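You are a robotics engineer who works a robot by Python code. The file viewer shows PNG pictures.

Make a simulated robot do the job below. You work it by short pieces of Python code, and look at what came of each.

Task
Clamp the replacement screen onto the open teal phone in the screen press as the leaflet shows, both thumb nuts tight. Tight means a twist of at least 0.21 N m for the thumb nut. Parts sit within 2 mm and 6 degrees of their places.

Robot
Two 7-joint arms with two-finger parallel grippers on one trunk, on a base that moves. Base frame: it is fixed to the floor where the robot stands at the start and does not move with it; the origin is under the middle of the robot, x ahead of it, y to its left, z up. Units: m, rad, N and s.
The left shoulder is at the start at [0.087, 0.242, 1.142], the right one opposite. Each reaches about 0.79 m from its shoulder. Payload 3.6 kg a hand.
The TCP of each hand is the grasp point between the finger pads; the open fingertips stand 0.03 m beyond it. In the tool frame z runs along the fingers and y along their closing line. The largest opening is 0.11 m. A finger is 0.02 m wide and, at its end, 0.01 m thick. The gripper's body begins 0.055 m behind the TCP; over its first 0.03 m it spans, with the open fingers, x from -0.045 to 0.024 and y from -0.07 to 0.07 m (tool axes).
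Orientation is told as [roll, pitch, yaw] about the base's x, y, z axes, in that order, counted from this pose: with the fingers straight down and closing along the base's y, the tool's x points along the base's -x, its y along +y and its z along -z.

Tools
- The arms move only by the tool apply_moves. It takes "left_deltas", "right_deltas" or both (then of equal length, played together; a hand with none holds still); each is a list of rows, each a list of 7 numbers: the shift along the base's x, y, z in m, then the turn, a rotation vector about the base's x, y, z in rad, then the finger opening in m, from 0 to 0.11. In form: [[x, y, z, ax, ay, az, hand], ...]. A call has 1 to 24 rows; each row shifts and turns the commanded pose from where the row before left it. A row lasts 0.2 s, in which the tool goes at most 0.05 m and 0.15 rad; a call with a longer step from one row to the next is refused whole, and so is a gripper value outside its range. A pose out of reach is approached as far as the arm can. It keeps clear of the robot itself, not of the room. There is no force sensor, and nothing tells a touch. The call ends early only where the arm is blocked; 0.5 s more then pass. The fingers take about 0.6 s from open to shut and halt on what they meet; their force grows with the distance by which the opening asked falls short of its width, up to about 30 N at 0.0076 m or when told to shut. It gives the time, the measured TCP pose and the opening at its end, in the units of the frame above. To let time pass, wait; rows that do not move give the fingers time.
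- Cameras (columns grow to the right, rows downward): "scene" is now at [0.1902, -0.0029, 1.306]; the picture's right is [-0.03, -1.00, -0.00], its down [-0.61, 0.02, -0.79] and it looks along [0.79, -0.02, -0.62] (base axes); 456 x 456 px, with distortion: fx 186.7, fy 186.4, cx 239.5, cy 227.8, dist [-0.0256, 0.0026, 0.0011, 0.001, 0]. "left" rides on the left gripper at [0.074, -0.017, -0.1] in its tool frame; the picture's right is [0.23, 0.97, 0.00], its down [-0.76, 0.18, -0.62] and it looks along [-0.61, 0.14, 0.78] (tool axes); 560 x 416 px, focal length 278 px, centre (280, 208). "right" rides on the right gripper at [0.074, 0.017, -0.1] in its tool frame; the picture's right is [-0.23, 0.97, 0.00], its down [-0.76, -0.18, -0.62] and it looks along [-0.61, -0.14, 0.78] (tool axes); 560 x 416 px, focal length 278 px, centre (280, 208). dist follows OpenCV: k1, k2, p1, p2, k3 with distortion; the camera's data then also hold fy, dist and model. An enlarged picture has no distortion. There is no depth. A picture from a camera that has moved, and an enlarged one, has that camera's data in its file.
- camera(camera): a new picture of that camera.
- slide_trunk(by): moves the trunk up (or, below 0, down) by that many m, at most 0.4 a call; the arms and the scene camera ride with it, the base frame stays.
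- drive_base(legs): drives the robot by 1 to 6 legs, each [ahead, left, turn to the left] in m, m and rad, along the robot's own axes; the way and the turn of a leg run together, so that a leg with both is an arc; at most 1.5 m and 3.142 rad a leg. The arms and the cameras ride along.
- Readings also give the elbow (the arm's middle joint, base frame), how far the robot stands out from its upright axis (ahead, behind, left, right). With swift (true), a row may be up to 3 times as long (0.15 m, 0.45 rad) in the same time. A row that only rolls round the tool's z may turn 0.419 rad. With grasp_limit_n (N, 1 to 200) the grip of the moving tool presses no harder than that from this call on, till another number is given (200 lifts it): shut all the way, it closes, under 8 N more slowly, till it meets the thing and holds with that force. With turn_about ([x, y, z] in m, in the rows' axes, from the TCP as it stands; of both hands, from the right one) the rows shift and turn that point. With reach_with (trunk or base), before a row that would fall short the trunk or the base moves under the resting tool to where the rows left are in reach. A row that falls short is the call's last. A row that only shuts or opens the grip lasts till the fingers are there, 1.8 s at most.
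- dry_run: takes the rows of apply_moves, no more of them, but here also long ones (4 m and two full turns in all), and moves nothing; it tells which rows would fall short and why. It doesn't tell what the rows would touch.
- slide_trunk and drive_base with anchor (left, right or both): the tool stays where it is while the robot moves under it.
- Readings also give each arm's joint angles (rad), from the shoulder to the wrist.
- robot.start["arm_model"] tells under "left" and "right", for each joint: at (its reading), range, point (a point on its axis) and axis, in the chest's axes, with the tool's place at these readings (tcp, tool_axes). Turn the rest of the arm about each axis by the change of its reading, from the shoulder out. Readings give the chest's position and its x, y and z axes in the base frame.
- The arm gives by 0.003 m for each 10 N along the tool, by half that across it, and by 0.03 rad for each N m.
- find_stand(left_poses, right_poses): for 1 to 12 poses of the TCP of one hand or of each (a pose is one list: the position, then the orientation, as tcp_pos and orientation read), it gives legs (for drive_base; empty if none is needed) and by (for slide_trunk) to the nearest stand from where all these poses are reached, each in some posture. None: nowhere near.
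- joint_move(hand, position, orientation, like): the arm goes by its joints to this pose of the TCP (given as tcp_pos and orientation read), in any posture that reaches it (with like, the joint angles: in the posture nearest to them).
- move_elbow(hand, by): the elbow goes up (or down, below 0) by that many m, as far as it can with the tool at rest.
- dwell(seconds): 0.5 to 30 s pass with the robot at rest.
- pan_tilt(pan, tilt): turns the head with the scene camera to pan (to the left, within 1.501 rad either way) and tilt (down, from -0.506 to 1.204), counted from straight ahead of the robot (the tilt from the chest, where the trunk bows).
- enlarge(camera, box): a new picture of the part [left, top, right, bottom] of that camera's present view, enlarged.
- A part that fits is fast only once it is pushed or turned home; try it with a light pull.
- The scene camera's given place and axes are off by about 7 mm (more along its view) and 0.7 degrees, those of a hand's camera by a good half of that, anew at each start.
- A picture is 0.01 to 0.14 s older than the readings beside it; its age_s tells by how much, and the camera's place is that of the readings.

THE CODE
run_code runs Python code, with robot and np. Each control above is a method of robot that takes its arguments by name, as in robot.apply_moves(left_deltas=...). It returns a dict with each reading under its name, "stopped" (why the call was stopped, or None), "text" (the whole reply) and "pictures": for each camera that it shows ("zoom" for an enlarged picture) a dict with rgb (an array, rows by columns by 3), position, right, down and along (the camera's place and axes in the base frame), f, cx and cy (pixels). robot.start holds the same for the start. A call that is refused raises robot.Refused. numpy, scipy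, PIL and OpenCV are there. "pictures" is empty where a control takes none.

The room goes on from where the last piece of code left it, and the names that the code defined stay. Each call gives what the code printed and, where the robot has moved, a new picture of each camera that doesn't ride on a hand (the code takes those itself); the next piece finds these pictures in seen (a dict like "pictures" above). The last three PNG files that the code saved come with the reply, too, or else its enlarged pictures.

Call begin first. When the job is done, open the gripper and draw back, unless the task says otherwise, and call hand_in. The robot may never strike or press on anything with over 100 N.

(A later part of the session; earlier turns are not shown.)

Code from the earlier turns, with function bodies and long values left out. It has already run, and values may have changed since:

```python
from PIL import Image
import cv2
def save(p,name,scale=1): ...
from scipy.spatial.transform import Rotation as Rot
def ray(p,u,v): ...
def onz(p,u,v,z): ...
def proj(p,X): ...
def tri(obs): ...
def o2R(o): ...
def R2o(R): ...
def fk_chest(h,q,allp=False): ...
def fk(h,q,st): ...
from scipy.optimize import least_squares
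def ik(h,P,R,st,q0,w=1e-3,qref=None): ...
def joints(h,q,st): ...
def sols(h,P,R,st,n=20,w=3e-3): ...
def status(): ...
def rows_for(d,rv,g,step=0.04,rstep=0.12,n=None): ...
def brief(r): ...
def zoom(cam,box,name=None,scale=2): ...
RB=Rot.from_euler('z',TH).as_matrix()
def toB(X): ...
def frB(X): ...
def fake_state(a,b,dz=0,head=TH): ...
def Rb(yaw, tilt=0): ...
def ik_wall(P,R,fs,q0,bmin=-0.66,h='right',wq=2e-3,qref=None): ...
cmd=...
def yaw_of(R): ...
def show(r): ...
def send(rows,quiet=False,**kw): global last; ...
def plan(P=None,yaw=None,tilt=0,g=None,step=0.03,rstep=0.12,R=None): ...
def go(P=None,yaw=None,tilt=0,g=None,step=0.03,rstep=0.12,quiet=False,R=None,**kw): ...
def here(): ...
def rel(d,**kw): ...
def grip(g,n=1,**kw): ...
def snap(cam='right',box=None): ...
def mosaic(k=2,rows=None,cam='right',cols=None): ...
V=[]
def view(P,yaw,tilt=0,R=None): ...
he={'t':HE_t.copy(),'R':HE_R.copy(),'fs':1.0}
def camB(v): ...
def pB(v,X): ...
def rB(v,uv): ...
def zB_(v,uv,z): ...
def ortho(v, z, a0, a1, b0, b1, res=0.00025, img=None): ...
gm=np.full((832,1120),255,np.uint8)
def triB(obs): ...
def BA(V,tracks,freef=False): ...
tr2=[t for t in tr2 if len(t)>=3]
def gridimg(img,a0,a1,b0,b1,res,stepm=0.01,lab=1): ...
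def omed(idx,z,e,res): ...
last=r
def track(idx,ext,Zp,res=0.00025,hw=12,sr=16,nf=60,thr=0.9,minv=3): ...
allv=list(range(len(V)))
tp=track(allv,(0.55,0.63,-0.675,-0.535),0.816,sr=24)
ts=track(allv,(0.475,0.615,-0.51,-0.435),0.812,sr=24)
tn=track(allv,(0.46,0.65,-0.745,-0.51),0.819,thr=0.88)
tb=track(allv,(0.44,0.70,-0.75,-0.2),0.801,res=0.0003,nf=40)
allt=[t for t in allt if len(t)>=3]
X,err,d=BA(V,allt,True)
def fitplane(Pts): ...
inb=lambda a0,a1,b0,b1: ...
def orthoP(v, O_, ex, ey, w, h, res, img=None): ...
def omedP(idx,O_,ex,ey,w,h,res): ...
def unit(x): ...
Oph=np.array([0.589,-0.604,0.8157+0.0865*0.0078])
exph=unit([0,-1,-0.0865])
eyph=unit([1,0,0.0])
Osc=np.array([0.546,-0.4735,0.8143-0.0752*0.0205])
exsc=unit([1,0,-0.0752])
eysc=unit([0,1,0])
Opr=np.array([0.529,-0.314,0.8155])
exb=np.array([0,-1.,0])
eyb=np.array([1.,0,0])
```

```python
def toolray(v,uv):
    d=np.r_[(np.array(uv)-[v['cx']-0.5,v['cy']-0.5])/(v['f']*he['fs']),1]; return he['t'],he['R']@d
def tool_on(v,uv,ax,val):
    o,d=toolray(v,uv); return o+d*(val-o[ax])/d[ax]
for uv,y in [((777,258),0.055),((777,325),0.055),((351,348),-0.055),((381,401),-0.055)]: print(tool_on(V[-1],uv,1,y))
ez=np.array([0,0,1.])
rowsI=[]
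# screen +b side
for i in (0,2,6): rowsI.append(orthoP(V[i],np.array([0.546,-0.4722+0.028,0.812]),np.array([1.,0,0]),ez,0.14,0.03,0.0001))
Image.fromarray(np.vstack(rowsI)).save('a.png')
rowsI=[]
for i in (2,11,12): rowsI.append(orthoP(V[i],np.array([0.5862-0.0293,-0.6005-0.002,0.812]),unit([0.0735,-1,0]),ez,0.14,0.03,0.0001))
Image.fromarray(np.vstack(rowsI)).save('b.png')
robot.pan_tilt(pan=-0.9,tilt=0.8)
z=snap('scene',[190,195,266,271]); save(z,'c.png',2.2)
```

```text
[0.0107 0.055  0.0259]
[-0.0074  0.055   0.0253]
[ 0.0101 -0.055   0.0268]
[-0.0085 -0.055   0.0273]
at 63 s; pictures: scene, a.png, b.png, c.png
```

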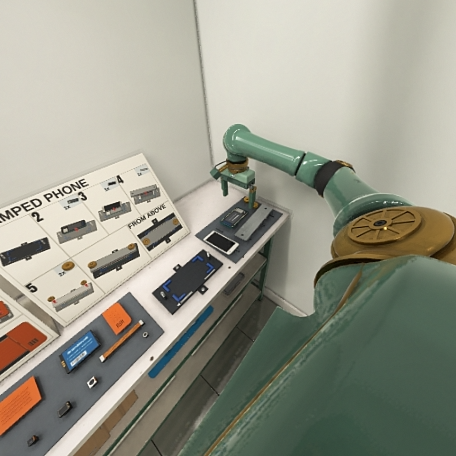

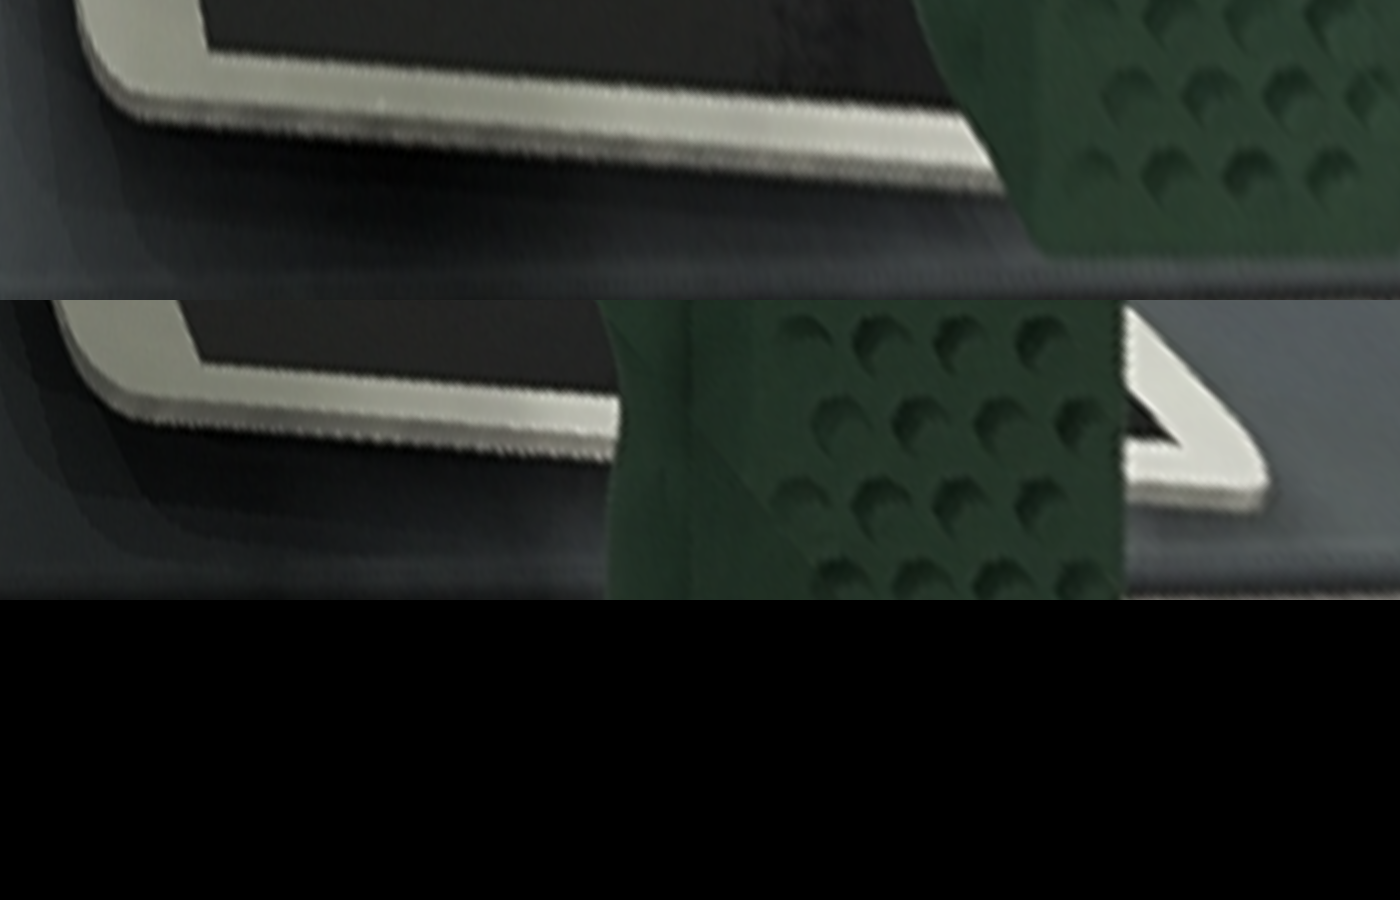

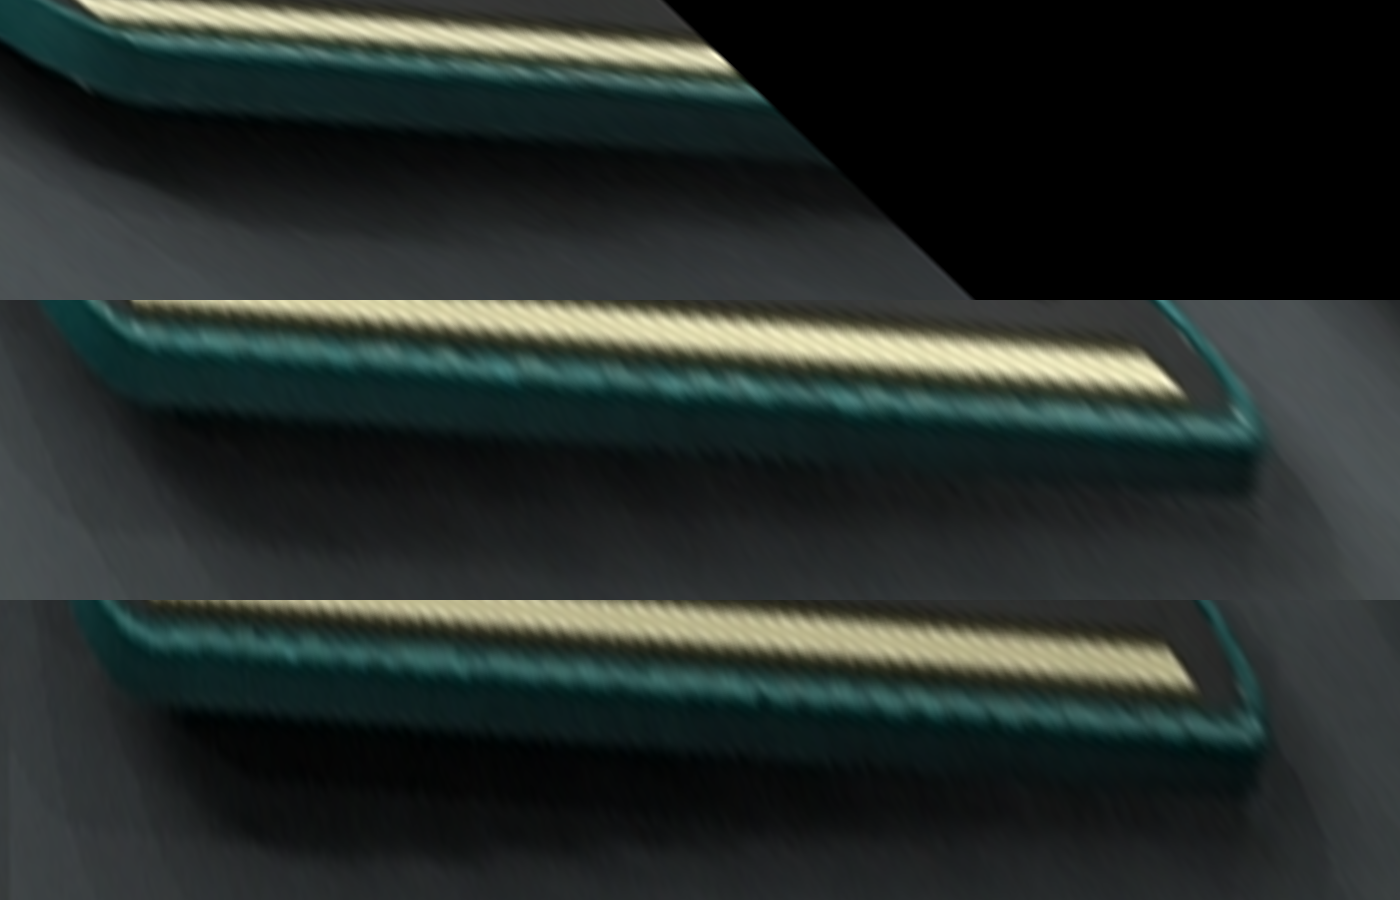

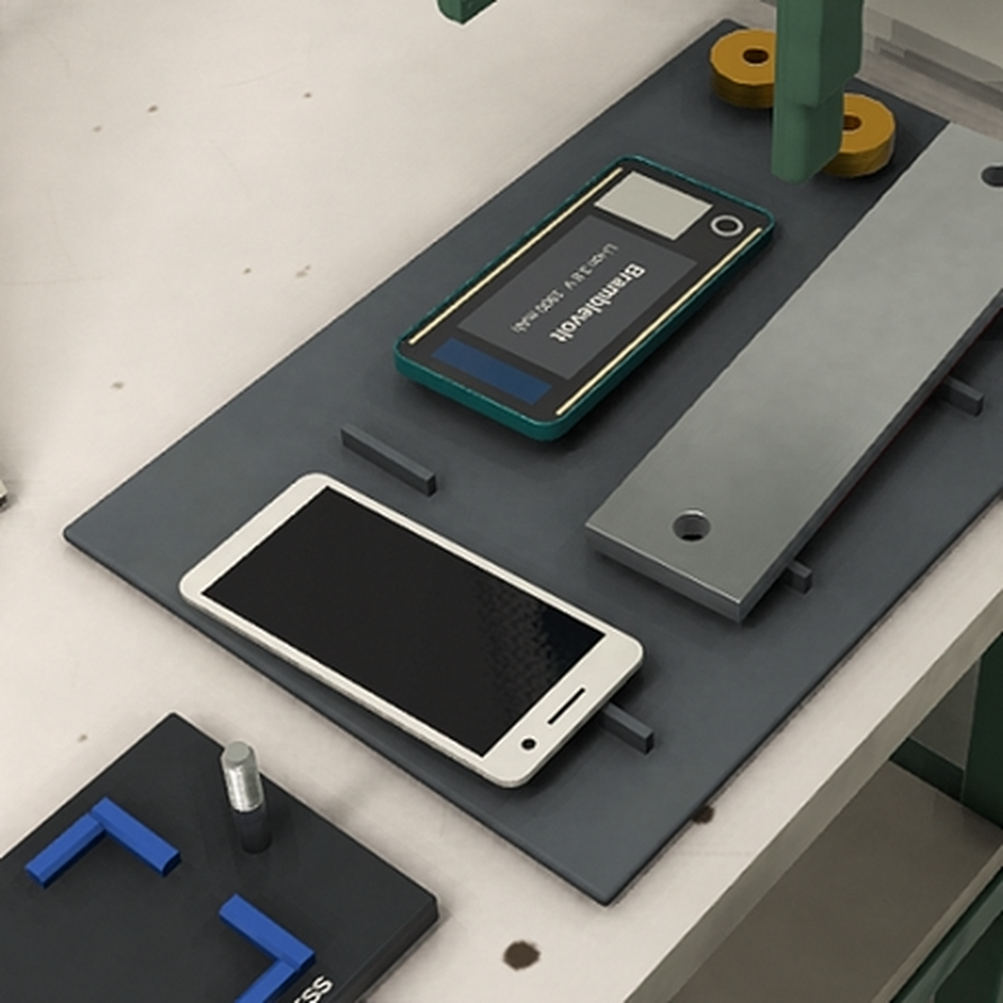

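```python
go((0.66,-0.58,0.91),-np.pi/2+0.3) if False else None
FV=[]
for g in (0.11,0.07,0.03,0.0):
    grip(g,2); v=mosaic(2); v['w']=last['right_gripper_width']; FV.append(v)
grip(0.08,2)
def crop(v,uv,r=60,s=3):
    u,w=int(uv[0]),int(uv[1]); im=cv2.resize(v['rgb'][w-r:w+r,u-r:u+r],None,fx=s,fy=s,interpolation=cv2.INTER_CUBIC); return im,(u-r,w-r)
def ptool(v,X):
    c=(np.atleast_2d(X)-he['t'])@he['R']; return c[:,:2]/c[:,2:]*v['f']*he['fs']+[v['cx']-0.5,v['cy']-0.5]
tiles=[]
for sgn in (1,-1):
    row=[]
    for v in FV:
        uv=ptool(v,[0,sgn*v['w']/2,0.028])[0]; im,o=crop(v,uv); im=np.clip(im*1.5,0,255).astype(np.uint8)
        for zz,col in ((0.03,(255,0,0)),(0.027,(0,255,255))):
            for x in (0.01,-0.01):
                q=(ptool(v,[x,sgn*v['w']/2,zz])[0]-o+0.5)*3-0.5; cv2.circle(im,(int(q[0]),int(q[1])),2,col,-1)
        row.append(im); print(sgn,v['w'],o)
    tiles.append(np.hstack(row))
Image.fromarray(np.vstack(tiles)).save('a.png')
```

```text
t63 P [ 0.5857 -0.6215  0.9092] err mm [ 0.7 -1.5 -0.8] rot [-0.002  0.    -0.003] yaw -1.574 w 0.1099 q [ 1.06  1.14 -0.72  1.46  2.02 -2.15  2.5 ] out 0.586 ch z 1.1456  
t64 P [ 0.5861 -0.6216  0.9097] err mm [ 1.1 -1.6 -0.3] rot [-0.002  0.    -0.003] yaw -1.574 w 0.0698 q [ 1.06  1.14 -0.72  1.46  2.02 -2.15  2.5 ] out 0.586 ch z 1.1456  
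t65 P [ 0.5857 -0.6222  0.9091] err mm [ 0.7 -2.2 -0.9] rot [-0.002  0.001 -0.003] yaw -1.574 w 0.0302 q [ 1.06  1.14 -0.72  1.46  2.02 -2.15  2.5 ] out 0.586 ch z 1.1456  
t66 P [ 0.586  -0.6215  0.9092] err mm [ 1.  -1.5 -0.8] rot [-0.002  0.001 -0.003] yaw -1.574 w 0.0 q [ 1.06  1.14 -0.72  1.46  2.02 -2.15  2.5 ] out 0.586 ch z 1.1455  
t67 P [ 0.5861 -0.6212  0.9093] err mm [ 1.1 -1.2 -0.7] rot [-0.002  0.001 -0.003] yaw -1.574 w 0.0798 q [ 1.06  1.14 -0.72  1.46  2.02 -2.15  2.5 ] out 0.585 ch z 1.1456  
1 0.1099 (713, 234)
1 0.0698 (633, 250)
1 0.0302 (556, 266)
1 0.0 (500, 277)
-1 0.1099 (308, 315)
-1 0.0698 (376, 302)
-1 0.0302 (445, 288)
-1 0.0 (500, 277)
at 67 s; pictures: scene, a.png
```

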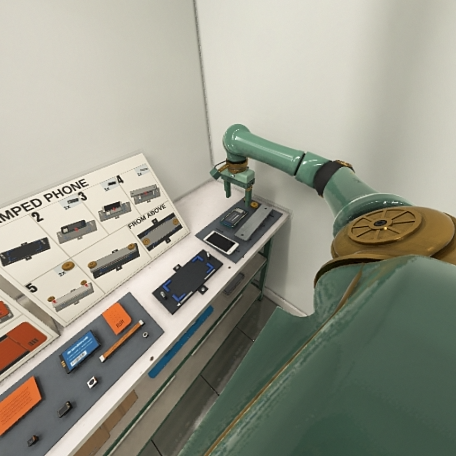

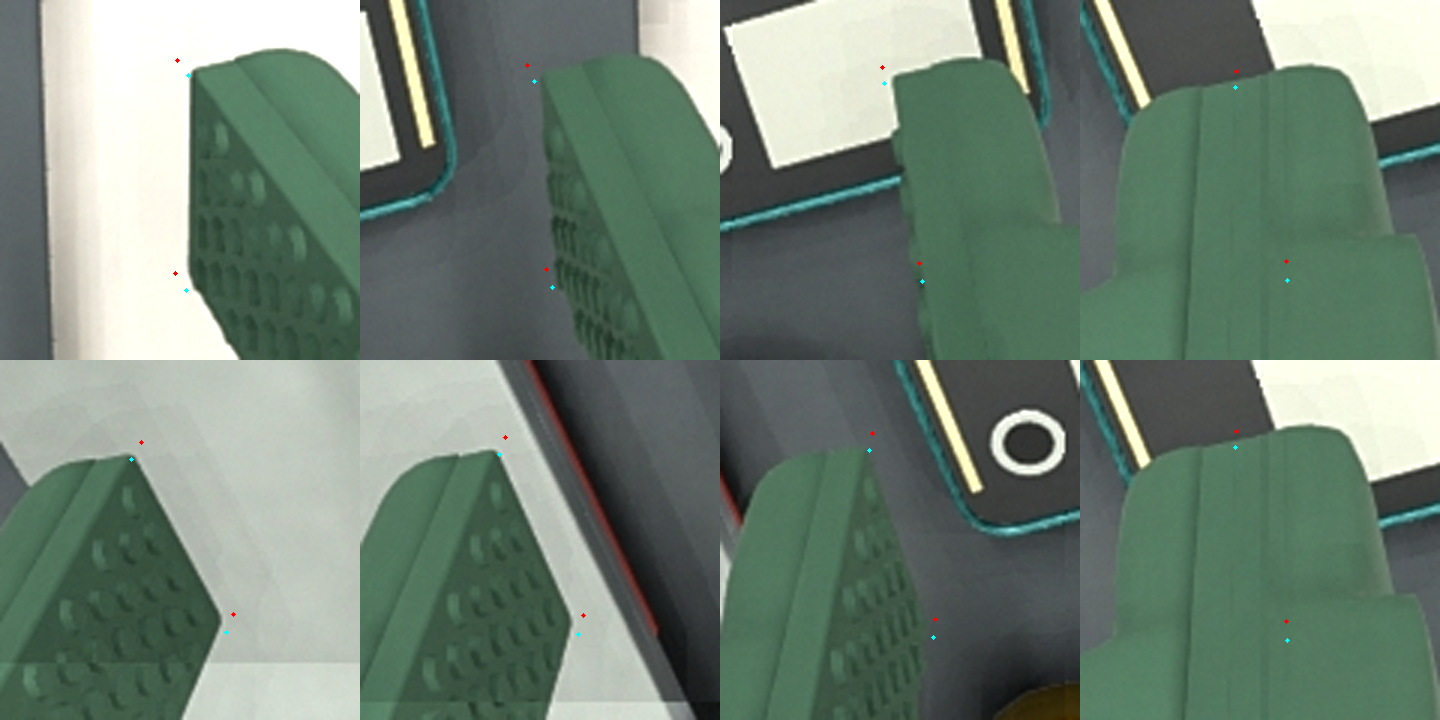

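```python
def tritool(obs,sgn):
    A=np.zeros((3,3));b=np.zeros(3)
    for v,uv,o_ in obs:
        o,d=toolray(v,(np.array(uv)+0.5)/3-0.5+o_); o=o-np.array([0,sgn*v['w']/2,0]); d=unit(d);M=np.eye(3)-np.outer(d,d);A+=M;b+=M@o
    return np.linalg.solve(A,b)
print(tritool([(FV[0],(191,71),(713,234)),(FV[1],(181,76),(633,250)),(FV[2],(172,77),(556,266))],1))
print(tritool([(FV[0],(133,95),(308,315)),(FV[1],(137,91),(376,302)),(FV[2],(146,87),(445,288))],-1))
print(tritool([(FV[0],(221,261),(308,315)),(FV[1],(211,262),(376,302))],-1))
```

```text
[0.0096 0.0007 0.0286]
[ 0.0096 -0.0006  0.0285]
[-0.01   -0.0012  0.0293]
at 67 s; pictures: none, as the robot has not moved
```

```python
from scipy.ndimage import map_coordinates,gaussian_filter1d
def seg(p,q,sp=0.002,m=0.001):
    p=np.array(p,float);q=np.array(q,float);L=np.linalg.norm(q-p);t=(q-p)/L
    s=np.linspace(m,L-m,max(2,int(L/sp))); return np.c_[p+s[:,None]*t,np.tile(t,(len(s),1))]
def poly(P,**k): return np.vstack([seg(P[i],P[(i+1)%len(P)],**k) for i in range(len(P))])
def rect(x0,x1,y0,y1,z=0,**k): return poly([(x0,y0,z),(x1,y0,z),(x1,y1,z),(x0,y1,z)],**k)
def circ(c,r,n=24):
    a=np.arange(n)*2*np.pi/n; return np.c_[np.array(c)+r*np.c_[np.cos(a),np.sin(a),0*a],-np.sin(a),np.cos(a),0*a]
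def px2obj(pts,c,ang):
    p=(np.array(pts,float)-c)*[1e-4,-1e-4]; R=np.array([[np.cos(ang),np.sin(ang)],[-np.sin(ang),np.cos(ang)]]); return np.c_[p@R.T,np.zeros(len(p))]
cph=(664.75,428.25)
M_phone=np.vstack([poly(px2obj([(978,185),(1199,168),(1221,468),(999,485)],cph,.0735)),poly(px2obj([(251,257),(931,208),(958,606),(279,657)],cph,.0735),sp=0.004),
   poly(px2obj([(104,288),(203,282),(228,640),(128,648)],cph,.0735)),circ(px2obj([(1165,562)],cph,.0735)[0],0.0051,12),
   seg((-.054,.0251,0),(.054,.0251,0),.003),seg((-.054,-.0251,0),(.054,-.0251,0),.003)])
csc=(697.5,387)
S_=np.array([-1,-1,1])   # x toward the earpiece
M_screen=np.vstack([poly(px2obj([(218,143),(1214,136),(1217,631),(221,637)],csc,.007)*S_),circ(px2obj([(149,240)],csc,.007)[0]*S_,0.0018,10)])
def bracket(sx,sy): 
    X,Y=0.0683,0.0356
    return np.vstack([seg((sx*X,sy*Y,0),(sx*(X-.026),sy*Y,0)),seg((sx*X,sy*Y,0),(sx*X,sy*(Y-.026),0)),seg((sx*(X-.026),sy*Y,0),(sx*(X-.026),sy*(Y-.0045),0),.001),seg((sx*X,sy*(Y-.026),0),(sx*(X-.0045),sy*(Y-.026),0),.001)])
M_nest=np.vstack([bracket(i,j) for i in(1,-1) for j in (1,-1)])
def frame(O_,x,z):
    z=unit(z); x=unit(np.array(x)-np.dot(x,z)*z); return np.array(O_,float),np.c_[x,np.cross(z,x),z]
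def gmask(v):
    m=np.full(v['rgb'].shape[:2],255,np.uint8); w=v.get('w',0.11)
    def fill(P): cv2.fillConvexPoly(m,cv2.convexHull(ptool(v,np.array(P)).astype(np.int32)),0)
    for s in (1,-1):
        fill([(x,s*(w/2+y),z) for x in(-.011,.011) for y in(-.0008,.012) for z in (.0305,-.05)])
        fill([(x,s*(w/2+y),z) for x in(-.011,.012) for y in(0,.02) for z in (.012,-.05)])
    fill([(x,y,z) for x in (-.02,.0245) for y in(-.08,.08) for z in(-.054,-.06)])
    return m
def edges(v,Xw,Tw,r,cam=None):
    pf=cam or (lambda X:pB(v,X))
    uv=pf(Xw); t=pf(Xw+Tw*1e-4)-uv; t/=np.linalg.norm(t,axis=1)[:,None]; n=np.c_[-t[:,1],t[:,0]]
    if 'gm' not in v: v['gm']=gmask(v); v['fl']=cv2.GaussianBlur(v['rgb'].astype(np.float32),(0,0),0.7)
    H,W=v['gm'].shape; s=np.arange(-r-2,r+2.01,0.5); P=uv[:,None]+s[None,:,None]*n[:,None]
    prof=0
    for k in(-2,0,2):
        Q=(P+k*t[:,None]).astype(np.float32); prof=prof+cv2.remap(v['fl'],Q[...,0],Q[...,1],cv2.INTER_LINEAR)/3
    P=P.astype(np.float32); ok=cv2.remap(v['gm'],P[...,0],P[...,1],cv2.INTER_NEAREST).min(1)>0
    g=np.linalg.norm(prof[:,2:]-prof[:,:-2],axis=2); ss=s[1:-1]
    gw=g*np.exp(-0.5*(ss/(r*1.2))**2); k=np.clip(gw.argmax(1),1,len(ss)-2); i=np.arange(len(k))
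    a,b,c=g[i,k-1],g[i,k],g[i,k+1]; off=ss[k]+0.25*np.clip((a-c)/np.minimum(a-2*b+c,-1e-6),-2,2)
    ok&=(b>5)&(np.abs(off)<=r+0.5)
    return uv+off[:,None]*n,n,ok
def fit(views,M,F,rs=(10,6,3,2,2),dof=(1,1,1,1,1,1),tool=False,verbose=True,scale=False):
    O_,R=F; dof=np.array(dof,bool); sc=1.0
    cams=[(lambda X,v=v:ptool(v,X)) if tool else (lambda X,v=v:pB(v,X)) for v in views]
    for r in rs:
        Ms=M[:,:3]*sc
        E=[edges(v,O_+Ms@R.T,M[:,3:]@R.T,r,c) for v,c in zip(views,cams)]
        def up(x):
            y=np.zeros(6); y[dof]=x[:dof.sum()]; return O_+R@y[:3]*1e-3,R@Rot.from_rotvec(y[3:]*0.02).as_matrix(),sc*(1+x[-1]*0.01 if scale else 1)
        def f(x):
            o,r_,s_=up(x); Xw=o+M[:,:3]*s_@r_.T
            return np.concatenate([((c(Xw)-q)*n).sum(1)[ok] for c,(q,n,ok) in zip(cams,E)]+[x*0.02])
        s=least_squares(f,np.zeros(dof.sum()+scale),loss='cauchy',f_scale=max(0.4,r/5)); O_,R,sc=up(s.x)
    if verbose: print('  fit n',len(s.fun),'med px %.2f'%np.median(np.abs(s.fun)),'in %.2f'%np.mean(np.abs(s.fun)<1),'O',np.round(O_*1e3,2),'x',np.round(R[:,0],4),'z',np.round(R[:,2],4),'sc %.4f'%sc if scale else '')
    return O_,R
def overlay(v,items,name=None,tool=False,gain=1.0):
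    im=np.clip(v['rgb']*gain,0,255).astype(np.uint8).copy()
    for M,F,col in items:
        for u,w in (ptool if tool else pB)(v,F[0]+M[:,:3]@F[1].T): cv2.circle(im,(int(round(u*8)),int(round(w*8))),8,col,-1,cv2.LINE_AA,3)
    if name: Image.fromarray(im).save(name)
    return im
F_phone=fit(V[11:17],M_phone,frame((0.5862,-0.6005,0.8167),(0.0735,-1,-0.0865),(-0.0017,-0.0865,1)),rs=(3,2,2))
F_screen=fit([V[i] for i in (0,2,3,4,8,9,10,11,12,13)],M_screen,frame((0.5458,-0.4722,0.8128),(-1,-0.007,0.0752),(0.0752,0,1)),rs=(3,2,2))
F_nest=fit(V[:10],M_nest,frame((0.5293,-0.314,0.8155),(0.0124,1,0),(0,0,1)),rs=(3,2,2))
Opl=np.array([0.507,-0.621,0.824])
print(triB([(V[12],(100,263)),(V[14],(155,69)),(V[16],(444,465))]),triB([(V[12],(513,119)),(V[15],(805,216)),(V[16],(198,36)),(V[9],(770,230))]))
print(triB([(V[12],(198,371)),(V[14],(265,241)),(V[15],(267,36)),(V[16],(563,435))]),triB([(V[14],(300,347)),(V[15],(187,139)),(V[16],(663,435))]))
print(triB([(V[12],(990,116)),(V[10],(599,396)),(V[9],(382,271))]))
```

```text
fit n 1209 med px 0.13 in 1.00 O [ 586.15 -600.4   816.75] x [ 0.0737 -0.9935 -0.0871] z [-0.0069 -0.0879  0.9961] 
  fit n 1136 med px 0.22 in 1.00 O [ 545.62 -472.19  812.88] x [-0.9972 -0.0065  0.0744] z [0.0743 0.0042 0.9972] 
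  fit n 1212 med px 0.22 in 0.95 O [ 529.21 -313.78  815.43] x [0.0119 0.9999 0.0004] z [-0.0021 -0.0004  1.    ] 
(array([ 0.5107, -0.7056,  0.8268]), array([[ 0.0858, -0.3423],
       [ 0.0144,  0.9322],
       [-0.2827, -0.0197]])) (array([ 0.5005, -0.5373,  0.8212]), array([[ 0.0758, -0.1621],
       [-0.5071,  0.3617],
       [ 0.4294,  0.4788],
       [-0.2703,  0.5807]]))
(array([ 0.5664, -0.7062,  0.8203]), array([[-0.0083, -0.2521],
       [ 0.3017,  0.2683],
       [ 0.2308, -0.042 ],
       [ 0.1008,  0.3195]])) (array([ 0.6104, -0.7168,  0.8202]), array([[ 0.2662,  0.006 ],
       [ 0.6112, -0.3386],
       [ 0.3601,  0.4571]]))
(array([ 0.5282, -0.3977,  0.8466]), array([[ 0.1633,  0.5235],
       [ 0.451 , -0.2442],
       [-0.0797, -0.181 ]]))
at 67 s; pictures: none, as the robot has not moved
```

```python
TIP=0.0293
def mos(k=2,rows=None,cols=None):
    v=mosaic(k,rows,cols=cols); v['w']=last['right_gripper_width']; return v
def to_tool(v,F):
    P=toB((v['mP']+v['cP'])/2); R=RB.T@v['mR']; return R.T@(F[0]-P),R.T@F[1]
def tool_from(Fw,Ft):  # tool pose (bench) from object's world frame and its frame in the tool
    R=Fw[1]@Ft[1].T; return Fw[0]-R@Ft[0],R
def goB(P,R,yawhint=None,**kw):
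    Rw=RB@R; y=yaw_of(Rw); ref=cmd['yaw'] if yawhint is None else yawhint
    y=ref+(y-ref+np.pi)%(2*np.pi)-np.pi
    return go(P,y,R=Rw,**kw)
def cmdB(): return toB(cmd['P']),RB.T@cmd['R']
def perr(T,Tdes):
    return Tdes[0]-T[0],Rot.from_matrix(Tdes[1]@T[1].T).as_rotvec()
def nudge(dP,dr,**kw):
    P,R=cmdB(); return goB(P+dP,Rot.from_rotvec(dr).as_matrix()@R,**kw)
O_,Rp=F_phone
Rg=np.c_[-Rp[:,0],Rp[:,1],-Rp[:,2]]; Pg=O_+Rp[:,2]*(TIP-0.0062)
goB(Pg+Rp[:,2]*0.02,Rg,g=0.078)
v=mos(); Ft=fit([v],M_phone,to_tool(v,F_phone),tool=True)
T=tool_from(F_phone,Ft); dP,dr=perr(T,(Pg+Rp[:,2]*0.02,Rg)); print(dP*1e3,dr)
overlay(v,[(M_phone,Ft,(255,0,0))],'a.png',tool=True);
```

```text
t68 P [ 0.5858 -0.6031  0.8587] err mm [-0.  1. -1.] rot [0.001 0.005 0.001] yaw -1.496 w 0.0775 q [ 0.93  1.1  -0.68  1.42  1.95 -1.98  2.3 ] out 0.581 ch z 1.1456  
  fit n 239 med px 0.15 in 1.00 O [-0.53  0.44 42.54] x [-1.     -0.0029  0.0046] z [-0.0046  0.0136 -0.9999] 
[ 1.0632 -0.6954  0.5252] [ 0.0036  0.0141 -0.0016]
at 68 s; pictures: scene, a.png
```

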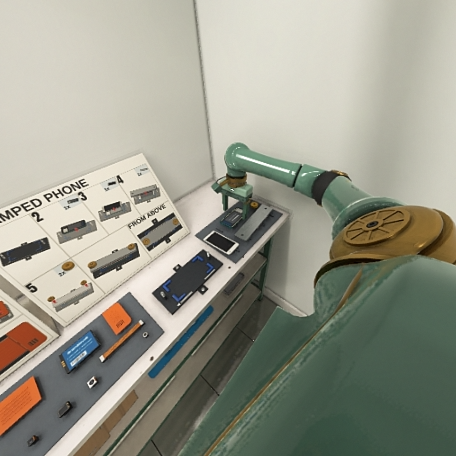

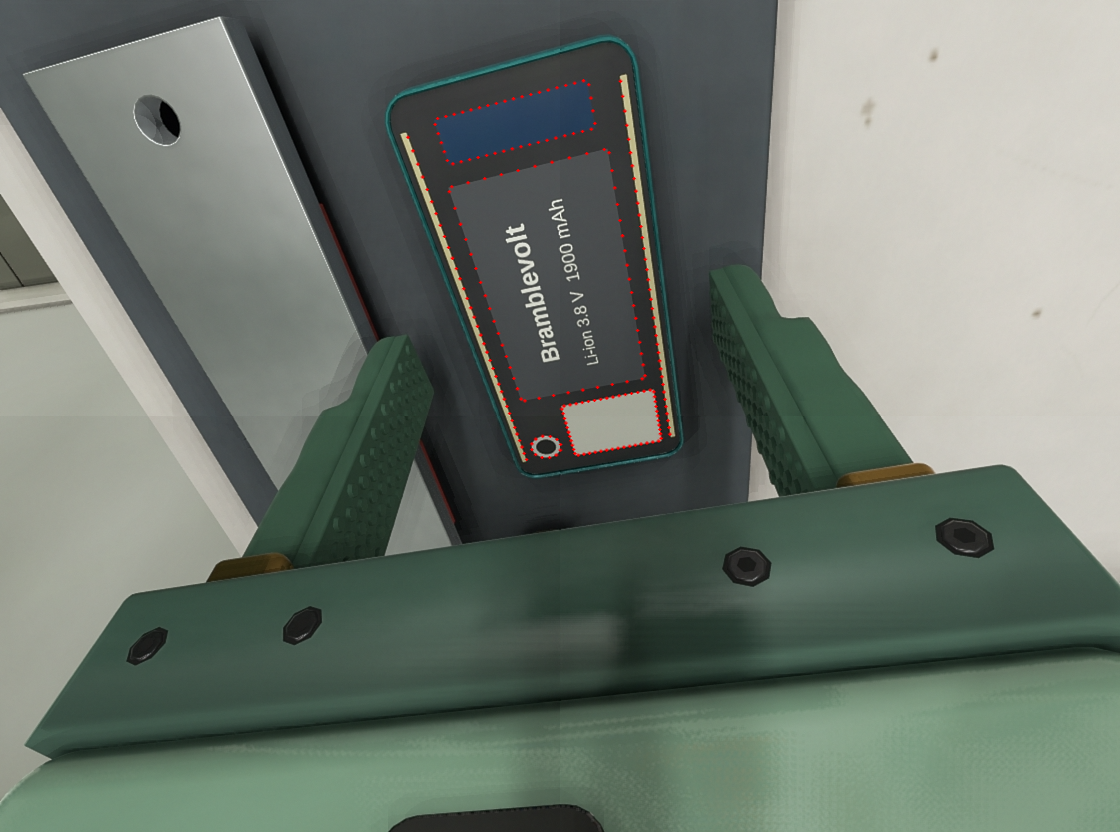

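```python
nudge(-Rp[:,2]*0.02+np.array([0.0004,-0.0004,0.0003]),[0,0,0],step=0.006)
v=mos(); Ft=fit([v],M_phone,to_tool(v,F_phone),tool=True)
if abs(Ft[0][1])<0.002 and abs(Ft[0][2]-0.0231)<0.002:
    grip(0.064,1); grip(0.045,2,grasp_limit_n=20)
    v=mos(); Ft=fit([v],M_phone,Ft,tool=True)
    rel([0,0,0.02],step=0.005)
    v=mos(); Ft=fit([v],M_phone,Ft,tool=True)
overlay(v,[(M_phone,Ft,(255,0,0))],'a.png',tool=True);
```

```text
t69 P [ 0.5863 -0.602   0.8395] err mm [-0.1  0.8 -0.6] rot [0.001 0.006 0.001] yaw -1.496 w 0.0775 q [ 0.9   1.07 -0.68  1.4   1.9  -1.92  2.26] out 0.578 ch z 1.1455  
  fit n 239 med px 0.15 in 0.99 O [ 0.45 -0.15 21.96] x [-1.     -0.0027  0.0029] z [-0.0029  0.0135 -0.9999] 
t69 P [ 0.5863 -0.6024  0.8393] err mm [-0.   0.4 -0.8] rot [0.001 0.006 0.001] yaw -1.496 w 0.0638 q [ 0.9   1.07 -0.68  1.4   1.9  -1.92  2.26] out 0.578 ch z 1.1455  
t70 P [ 0.5872 -0.6043  0.8386] err mm [ 0.8 -1.5 -1.5] rot [0.001 0.006 0.001] yaw -1.496 w 0.0585 q [ 0.91  1.07 -0.68  1.39  1.9  -1.93  2.26] out 0.578 ch z 1.1455  
  fit n 232 med px 0.15 in 0.99 O [ 0.74  0.02 22.02] x [-1.     -0.0036  0.0028] z [-0.0028  0.0115 -0.9999] 
t72 P [ 0.5873 -0.6028  0.8583] err mm [ 0.9  0.  -1.8] rot [0.001 0.006 0.001] yaw -1.496 w 0.0462 q [ 0.94  1.09 -0.69  1.42  1.95 -1.98  2.31] out 0.581 ch z 1.1455  
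  fit n 79 med px 0.33 in 0.72 O [ 3.71  0.73 10.87] x [-0.9972  0.0071  0.0741] z [-0.072  -0.3458 -0.9356]
at 72 s; pictures: scene, a.png
```

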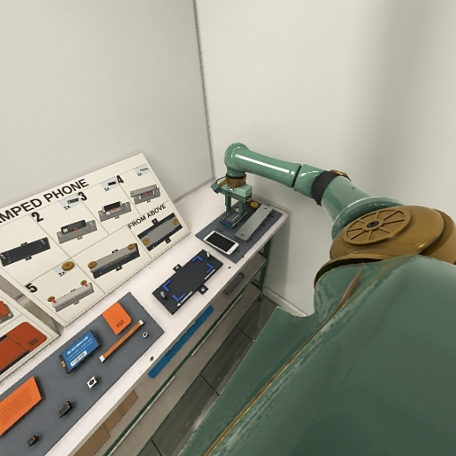

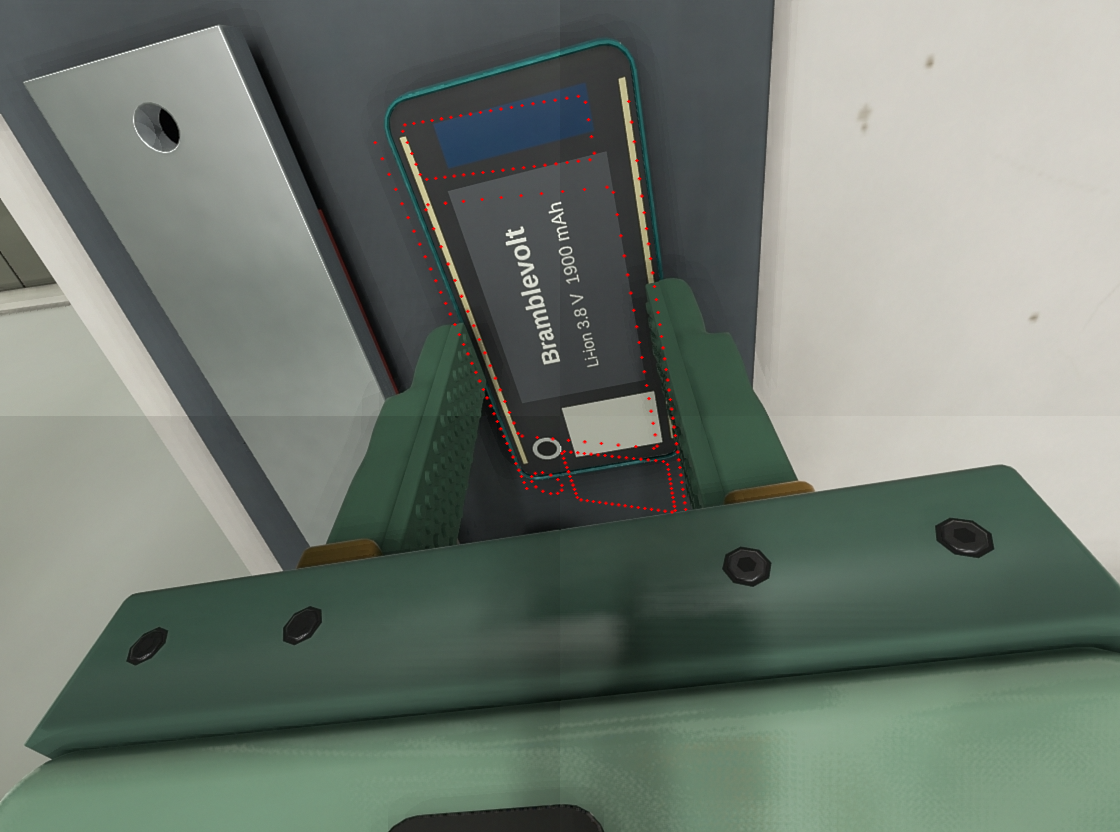

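```python
grip(0.075,2)
v=mos(); F2=fit([v],M_phone,F_phone); 
rel([0,0,-0.02],step=0.006)
v=mos(); Ft=fit([v],M_phone,to_tool(v,F_phone),tool=True)
grip(0.064,1)
grip(0.0,1,grasp_limit_n=25)
for i in range(3): grip(0.0,3)
v=mos(); Ft=fit([v],M_phone,Ft,tool=True)
overlay(v,[(M_phone,Ft,(255,0,0))],'a.png',tool=True);
```

```text
t72 P [ 0.5878 -0.6028  0.8588] err mm [ 1.4  0.1 -1.3] rot [0.001 0.006 0.001] yaw -1.496 w 0.0753 q [ 0.94  1.09 -0.69  1.42  1.95 -1.98  2.31] out 0.58 ch z 1.1456  
  fit n 239 med px 0.14 in 1.00 O [ 587.15 -600.16  816.79] x [ 0.0772 -0.9926 -0.0933] z [ 0.0118 -0.0926  0.9956] 
t74 P [ 0.5873 -0.603   0.8383] err mm [ 0.9 -0.2 -1.8] rot [ 0.001  0.006 -0.001] yaw -1.498 w 0.0753 q [ 0.91  1.07 -0.69  1.39  1.9  -1.93  2.26] out 0.578 ch z 1.1455  
  fit n 239 med px 0.14 in 0.99 O [ 1.29 -0.28 22.5 ] x [-1.      0.0033  0.0029] z [-0.0029  0.0117 -0.9999] 
t74 P [ 0.5874 -0.6033  0.8382] err mm [ 1.  -0.5 -1.9] rot [0.002 0.007 0.   ] yaw -1.497 w 0.0643 q [ 0.91  1.07 -0.69  1.39  1.9  -1.93  2.26] out 0.577 ch z 1.1455  
t75 P [ 0.5869 -0.6034  0.8385] err mm [ 0.5 -0.5 -1.6] rot [0.001 0.009 0.001] yaw -1.497 w 0.0583 q [ 0.91  1.07 -0.69  1.39  1.91 -1.93  2.26] out 0.578 ch z 1.1455  
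t76 P [ 0.5864 -0.6038  0.8379] err mm [ 0.  -0.9 -2.2] rot [0.001 0.009 0.001] yaw -1.497 w 0.0583 q [ 0.91  1.07 -0.69  1.39  1.91 -1.93  2.26] out 0.578 ch z 1.1455  
t76 P [ 0.5865 -0.6037  0.8379] err mm [ 0.1 -0.9 -2.2] rot [0.001 0.009 0.001] yaw -1.497 w 0.0583 q [ 0.91  1.07 -0.69  1.39  1.91 -1.93  2.26] out 0.578 ch z 1.1455  
t77 P [ 0.5864 -0.6037  0.8379] err mm [ 0.1 -0.8 -2.2] rot [0.001 0.009 0.001] yaw -1.497 w 0.0583 q [ 0.91  1.07 -0.69  1.39  1.91 -1.93  2.26] out 0.578 ch z 1.1455  
  fit n 231 med px 0.16 in 0.99 O [ 1.48  0.01 22.22] x [-1.      0.0008  0.0026] z [-0.0026  0.0037 -1.    ]
at 77 s; pictures: scene, a.png
```

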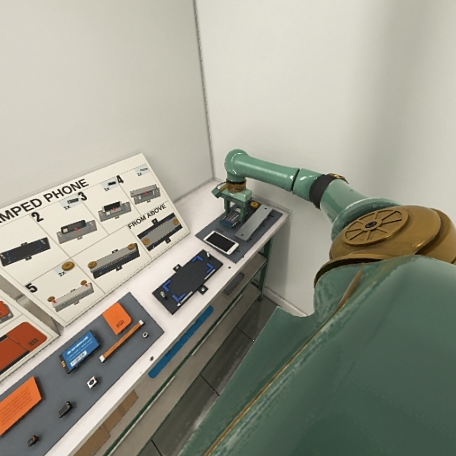

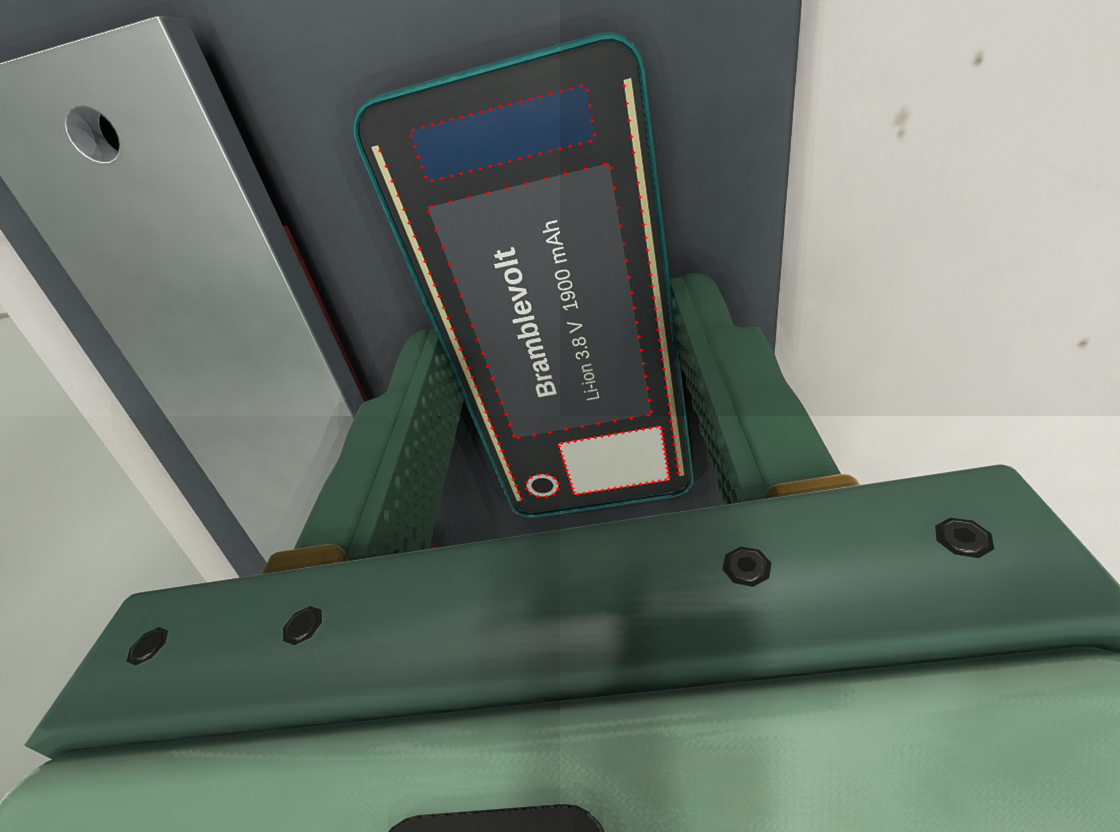

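```python
for dz in (0.002,0.002,0.003):
    rel([0,0,dz])
    v=mos(); Ft=fit([v],M_phone,Ft,tool=True,rs=(14,10,6,3,2))
    if Ft[0][2]>0.025: break
overlay(v,[(M_phone,Ft,(255,0,0))],'a.png',tool=True);
```

```text
t78 P [ 0.587  -0.6026  0.8417] err mm [ 0.6  0.2 -0.4] rot [0.001 0.009 0.001] yaw -1.497 w 0.0583 q [ 0.92  1.07 -0.69  1.39  1.91 -1.94  2.27] out 0.578 ch z 1.1455  
  fit n 231 med px 0.16 in 0.98 O [ 1.48  0.01 22.22] x [-1.      0.0007  0.0026] z [-0.0026  0.0036 -1.    ] 
t78 P [ 0.5866 -0.6036  0.8431] err mm [ 0.3 -0.7 -1. ] rot [ 0.     0.009 -0.001] yaw -1.499 w 0.0583 q [ 0.92  1.08 -0.69  1.4   1.92 -1.94  2.27] out 0.578 ch z 1.1455  
  fit n 231 med px 0.17 in 0.98 O [ 1.48  0.01 22.22] x [-1.      0.0007  0.0025] z [-0.0025  0.0037 -1.    ] 
t79 P [ 0.5865 -0.6029  0.8461] err mm [ 0.1 -0.  -1. ] rot [ 0.003  0.006 -0.001] yaw -1.498 w 0.0583 q [ 0.92  1.08 -0.69  1.4   1.92 -1.95  2.28] out 0.579 ch z 1.1456  
  fit n 231 med px 0.17 in 0.99 O [ 1.48  0.01 22.22] x [-1.      0.0007  0.0026] z [-0.0026  0.004  -1.    ]
at 79 s; pictures: scene, a.png
```

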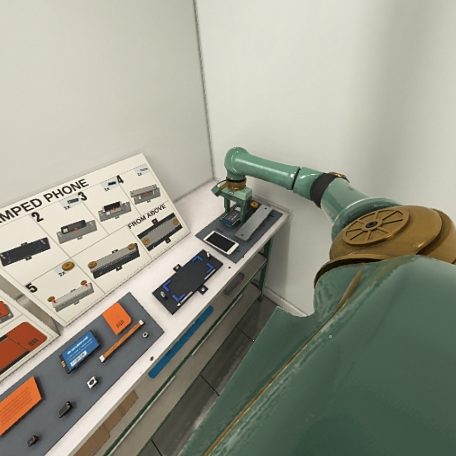

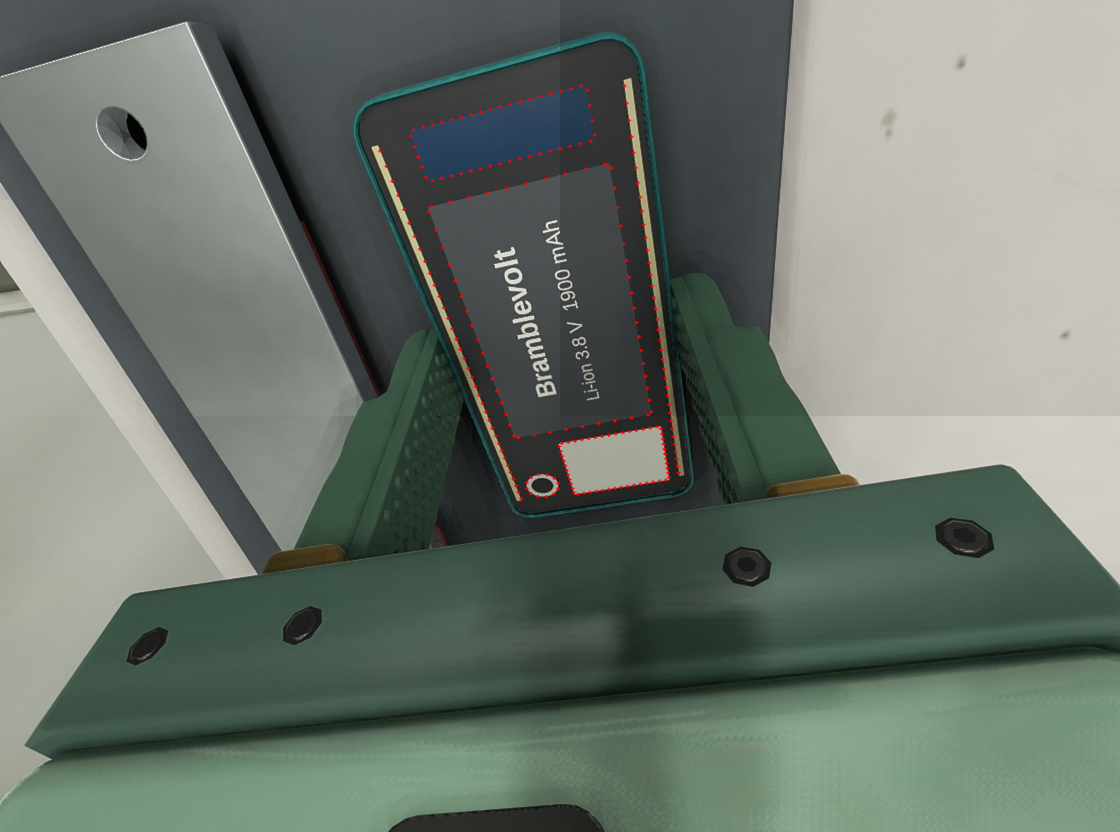

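```python
Ft_phone=Ft
rel([0,0,0.075],step=0.02)
go((0.55,-0.50,0.92),-0.6,step=0.025,rstep=0.1)
go((0.53,-0.36,0.92),0.9,step=0.025,rstep=0.1)
ZP=0.8100   # press top
Fw=frame((F_nest[0][0],F_nest[0][1],ZP+0.0085),(0.012,1,0),(0,0,1))
Pd,Rd=tool_from(Fw,Ft_phone); print(Pd)
goB(Pd+[0,0,0.045],Rd,step=0.02,rstep=0.1)
v=mos(); Ft=fit([v],M_phone,Ft_phone,tool=True); Fn=fit([v],M_nest,to_tool(v,F_nest),tool=True,dof=(1,1,1,0,0,1))
overlay(v,[(M_phone,Ft,(255,0,0)),(M_nest,Fn,(0,255,0))],'a.png',tool=True);
```

```text
t80 P [ 0.5844 -0.6023  0.9192] err mm [-2.   0.6 -2.9] rot [0.002 0.009 0.002] yaw -1.496 w 0.0583 q [ 1.09  1.14 -0.73  1.47  2.12 -2.15  2.44] out 0.586 ch z 1.1455  
t82 P [ 0.5497 -0.4991  0.9197] err mm [-0.3  0.9 -0.3] rot [ 0.002  0.003 -0.005] yaw -0.605 w 0.0583 q [ 1.02  1.1  -0.74  1.88  2.14 -2.27  2.04] out 0.588 ch z 1.1451  
t86 P [ 0.5301 -0.3608  0.9189] err mm [ 0.1 -0.8 -1.1] rot [-0.001 -0.001 -0.007] yaw 0.893 w 0.0583 q [ 1.12  0.82 -0.88  2.06  2.23 -2.48  1.11] out 0.529 ch z 1.1458  
[ 0.5293 -0.3124  0.8407]
t88 P [ 0.5296 -0.3103  0.886 ] err mm [0.3 2.  0.3] rot [-0.003  0.001 -0.003] yaw 1.555 w 0.0583 q [ 1.06  0.67 -0.93  2.02  2.12 -2.48  0.51] out 0.491 ch z 1.1458  
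  fit n 225 med px 0.18 in 0.96 O [ 1.49  0.04 22.21] x [-1.      0.0008  0.0023] z [-0.0023  0.0065 -1.    ] 
  fit n 68 med px 0.22 in 0.93 O [ 2.6   0.89 70.53] x [-1.      0.0018 -0.0004] z [ 0.0004  0.0071 -1.    ]
at 88 s; pictures: scene, a.png
```

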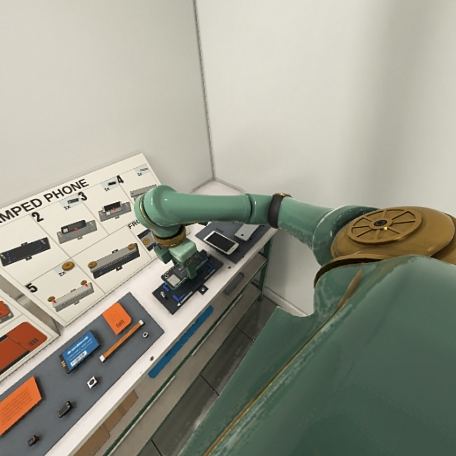

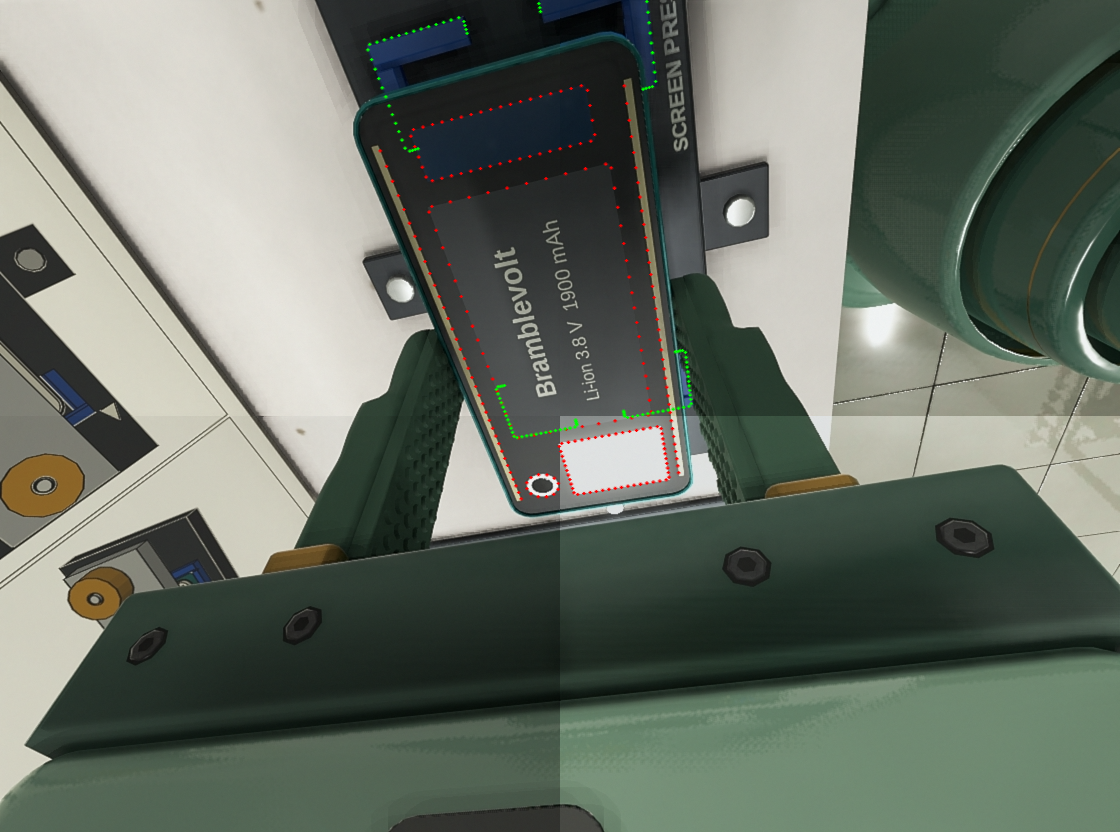

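```python
F_nest=frame(F_nest[0],(0.012,1,0),(0,0,1))
def refine_seg(views,F,p,q,dirs,rs=(6,3,2)):
    M=seg(p,q,0.0015,0.0015); O_,R=F
    dof=[0]*6
    for k in dirs: dof[k]=1
    o,_=fit(views,M,F,rs=rs,dof=dof,verbose=False); d=R.T@(o-O_); M[:,:3]+=d; print(np.round((np.array(p)+d)*1e3,2),np.round((np.array(q)+d)*1e3,2)); return M
Image.fromarray(omedP(range(10),np.array([0.5292,-0.3138,0.8035]),-F_nest[1][:,0],F_nest[1][:,1]*-1,0.08,0.15,0.0002)).save('a.png')
Image.fromarray(omedP(range(10),np.array([0.5292,-0.3138,0.8103]),-F_nest[1][:,0],F_nest[1][:,1]*-1,0.22,0.11,0.0002)).save('b.png')
```

```text
at 88 s; pictures: a.png, b.png
```

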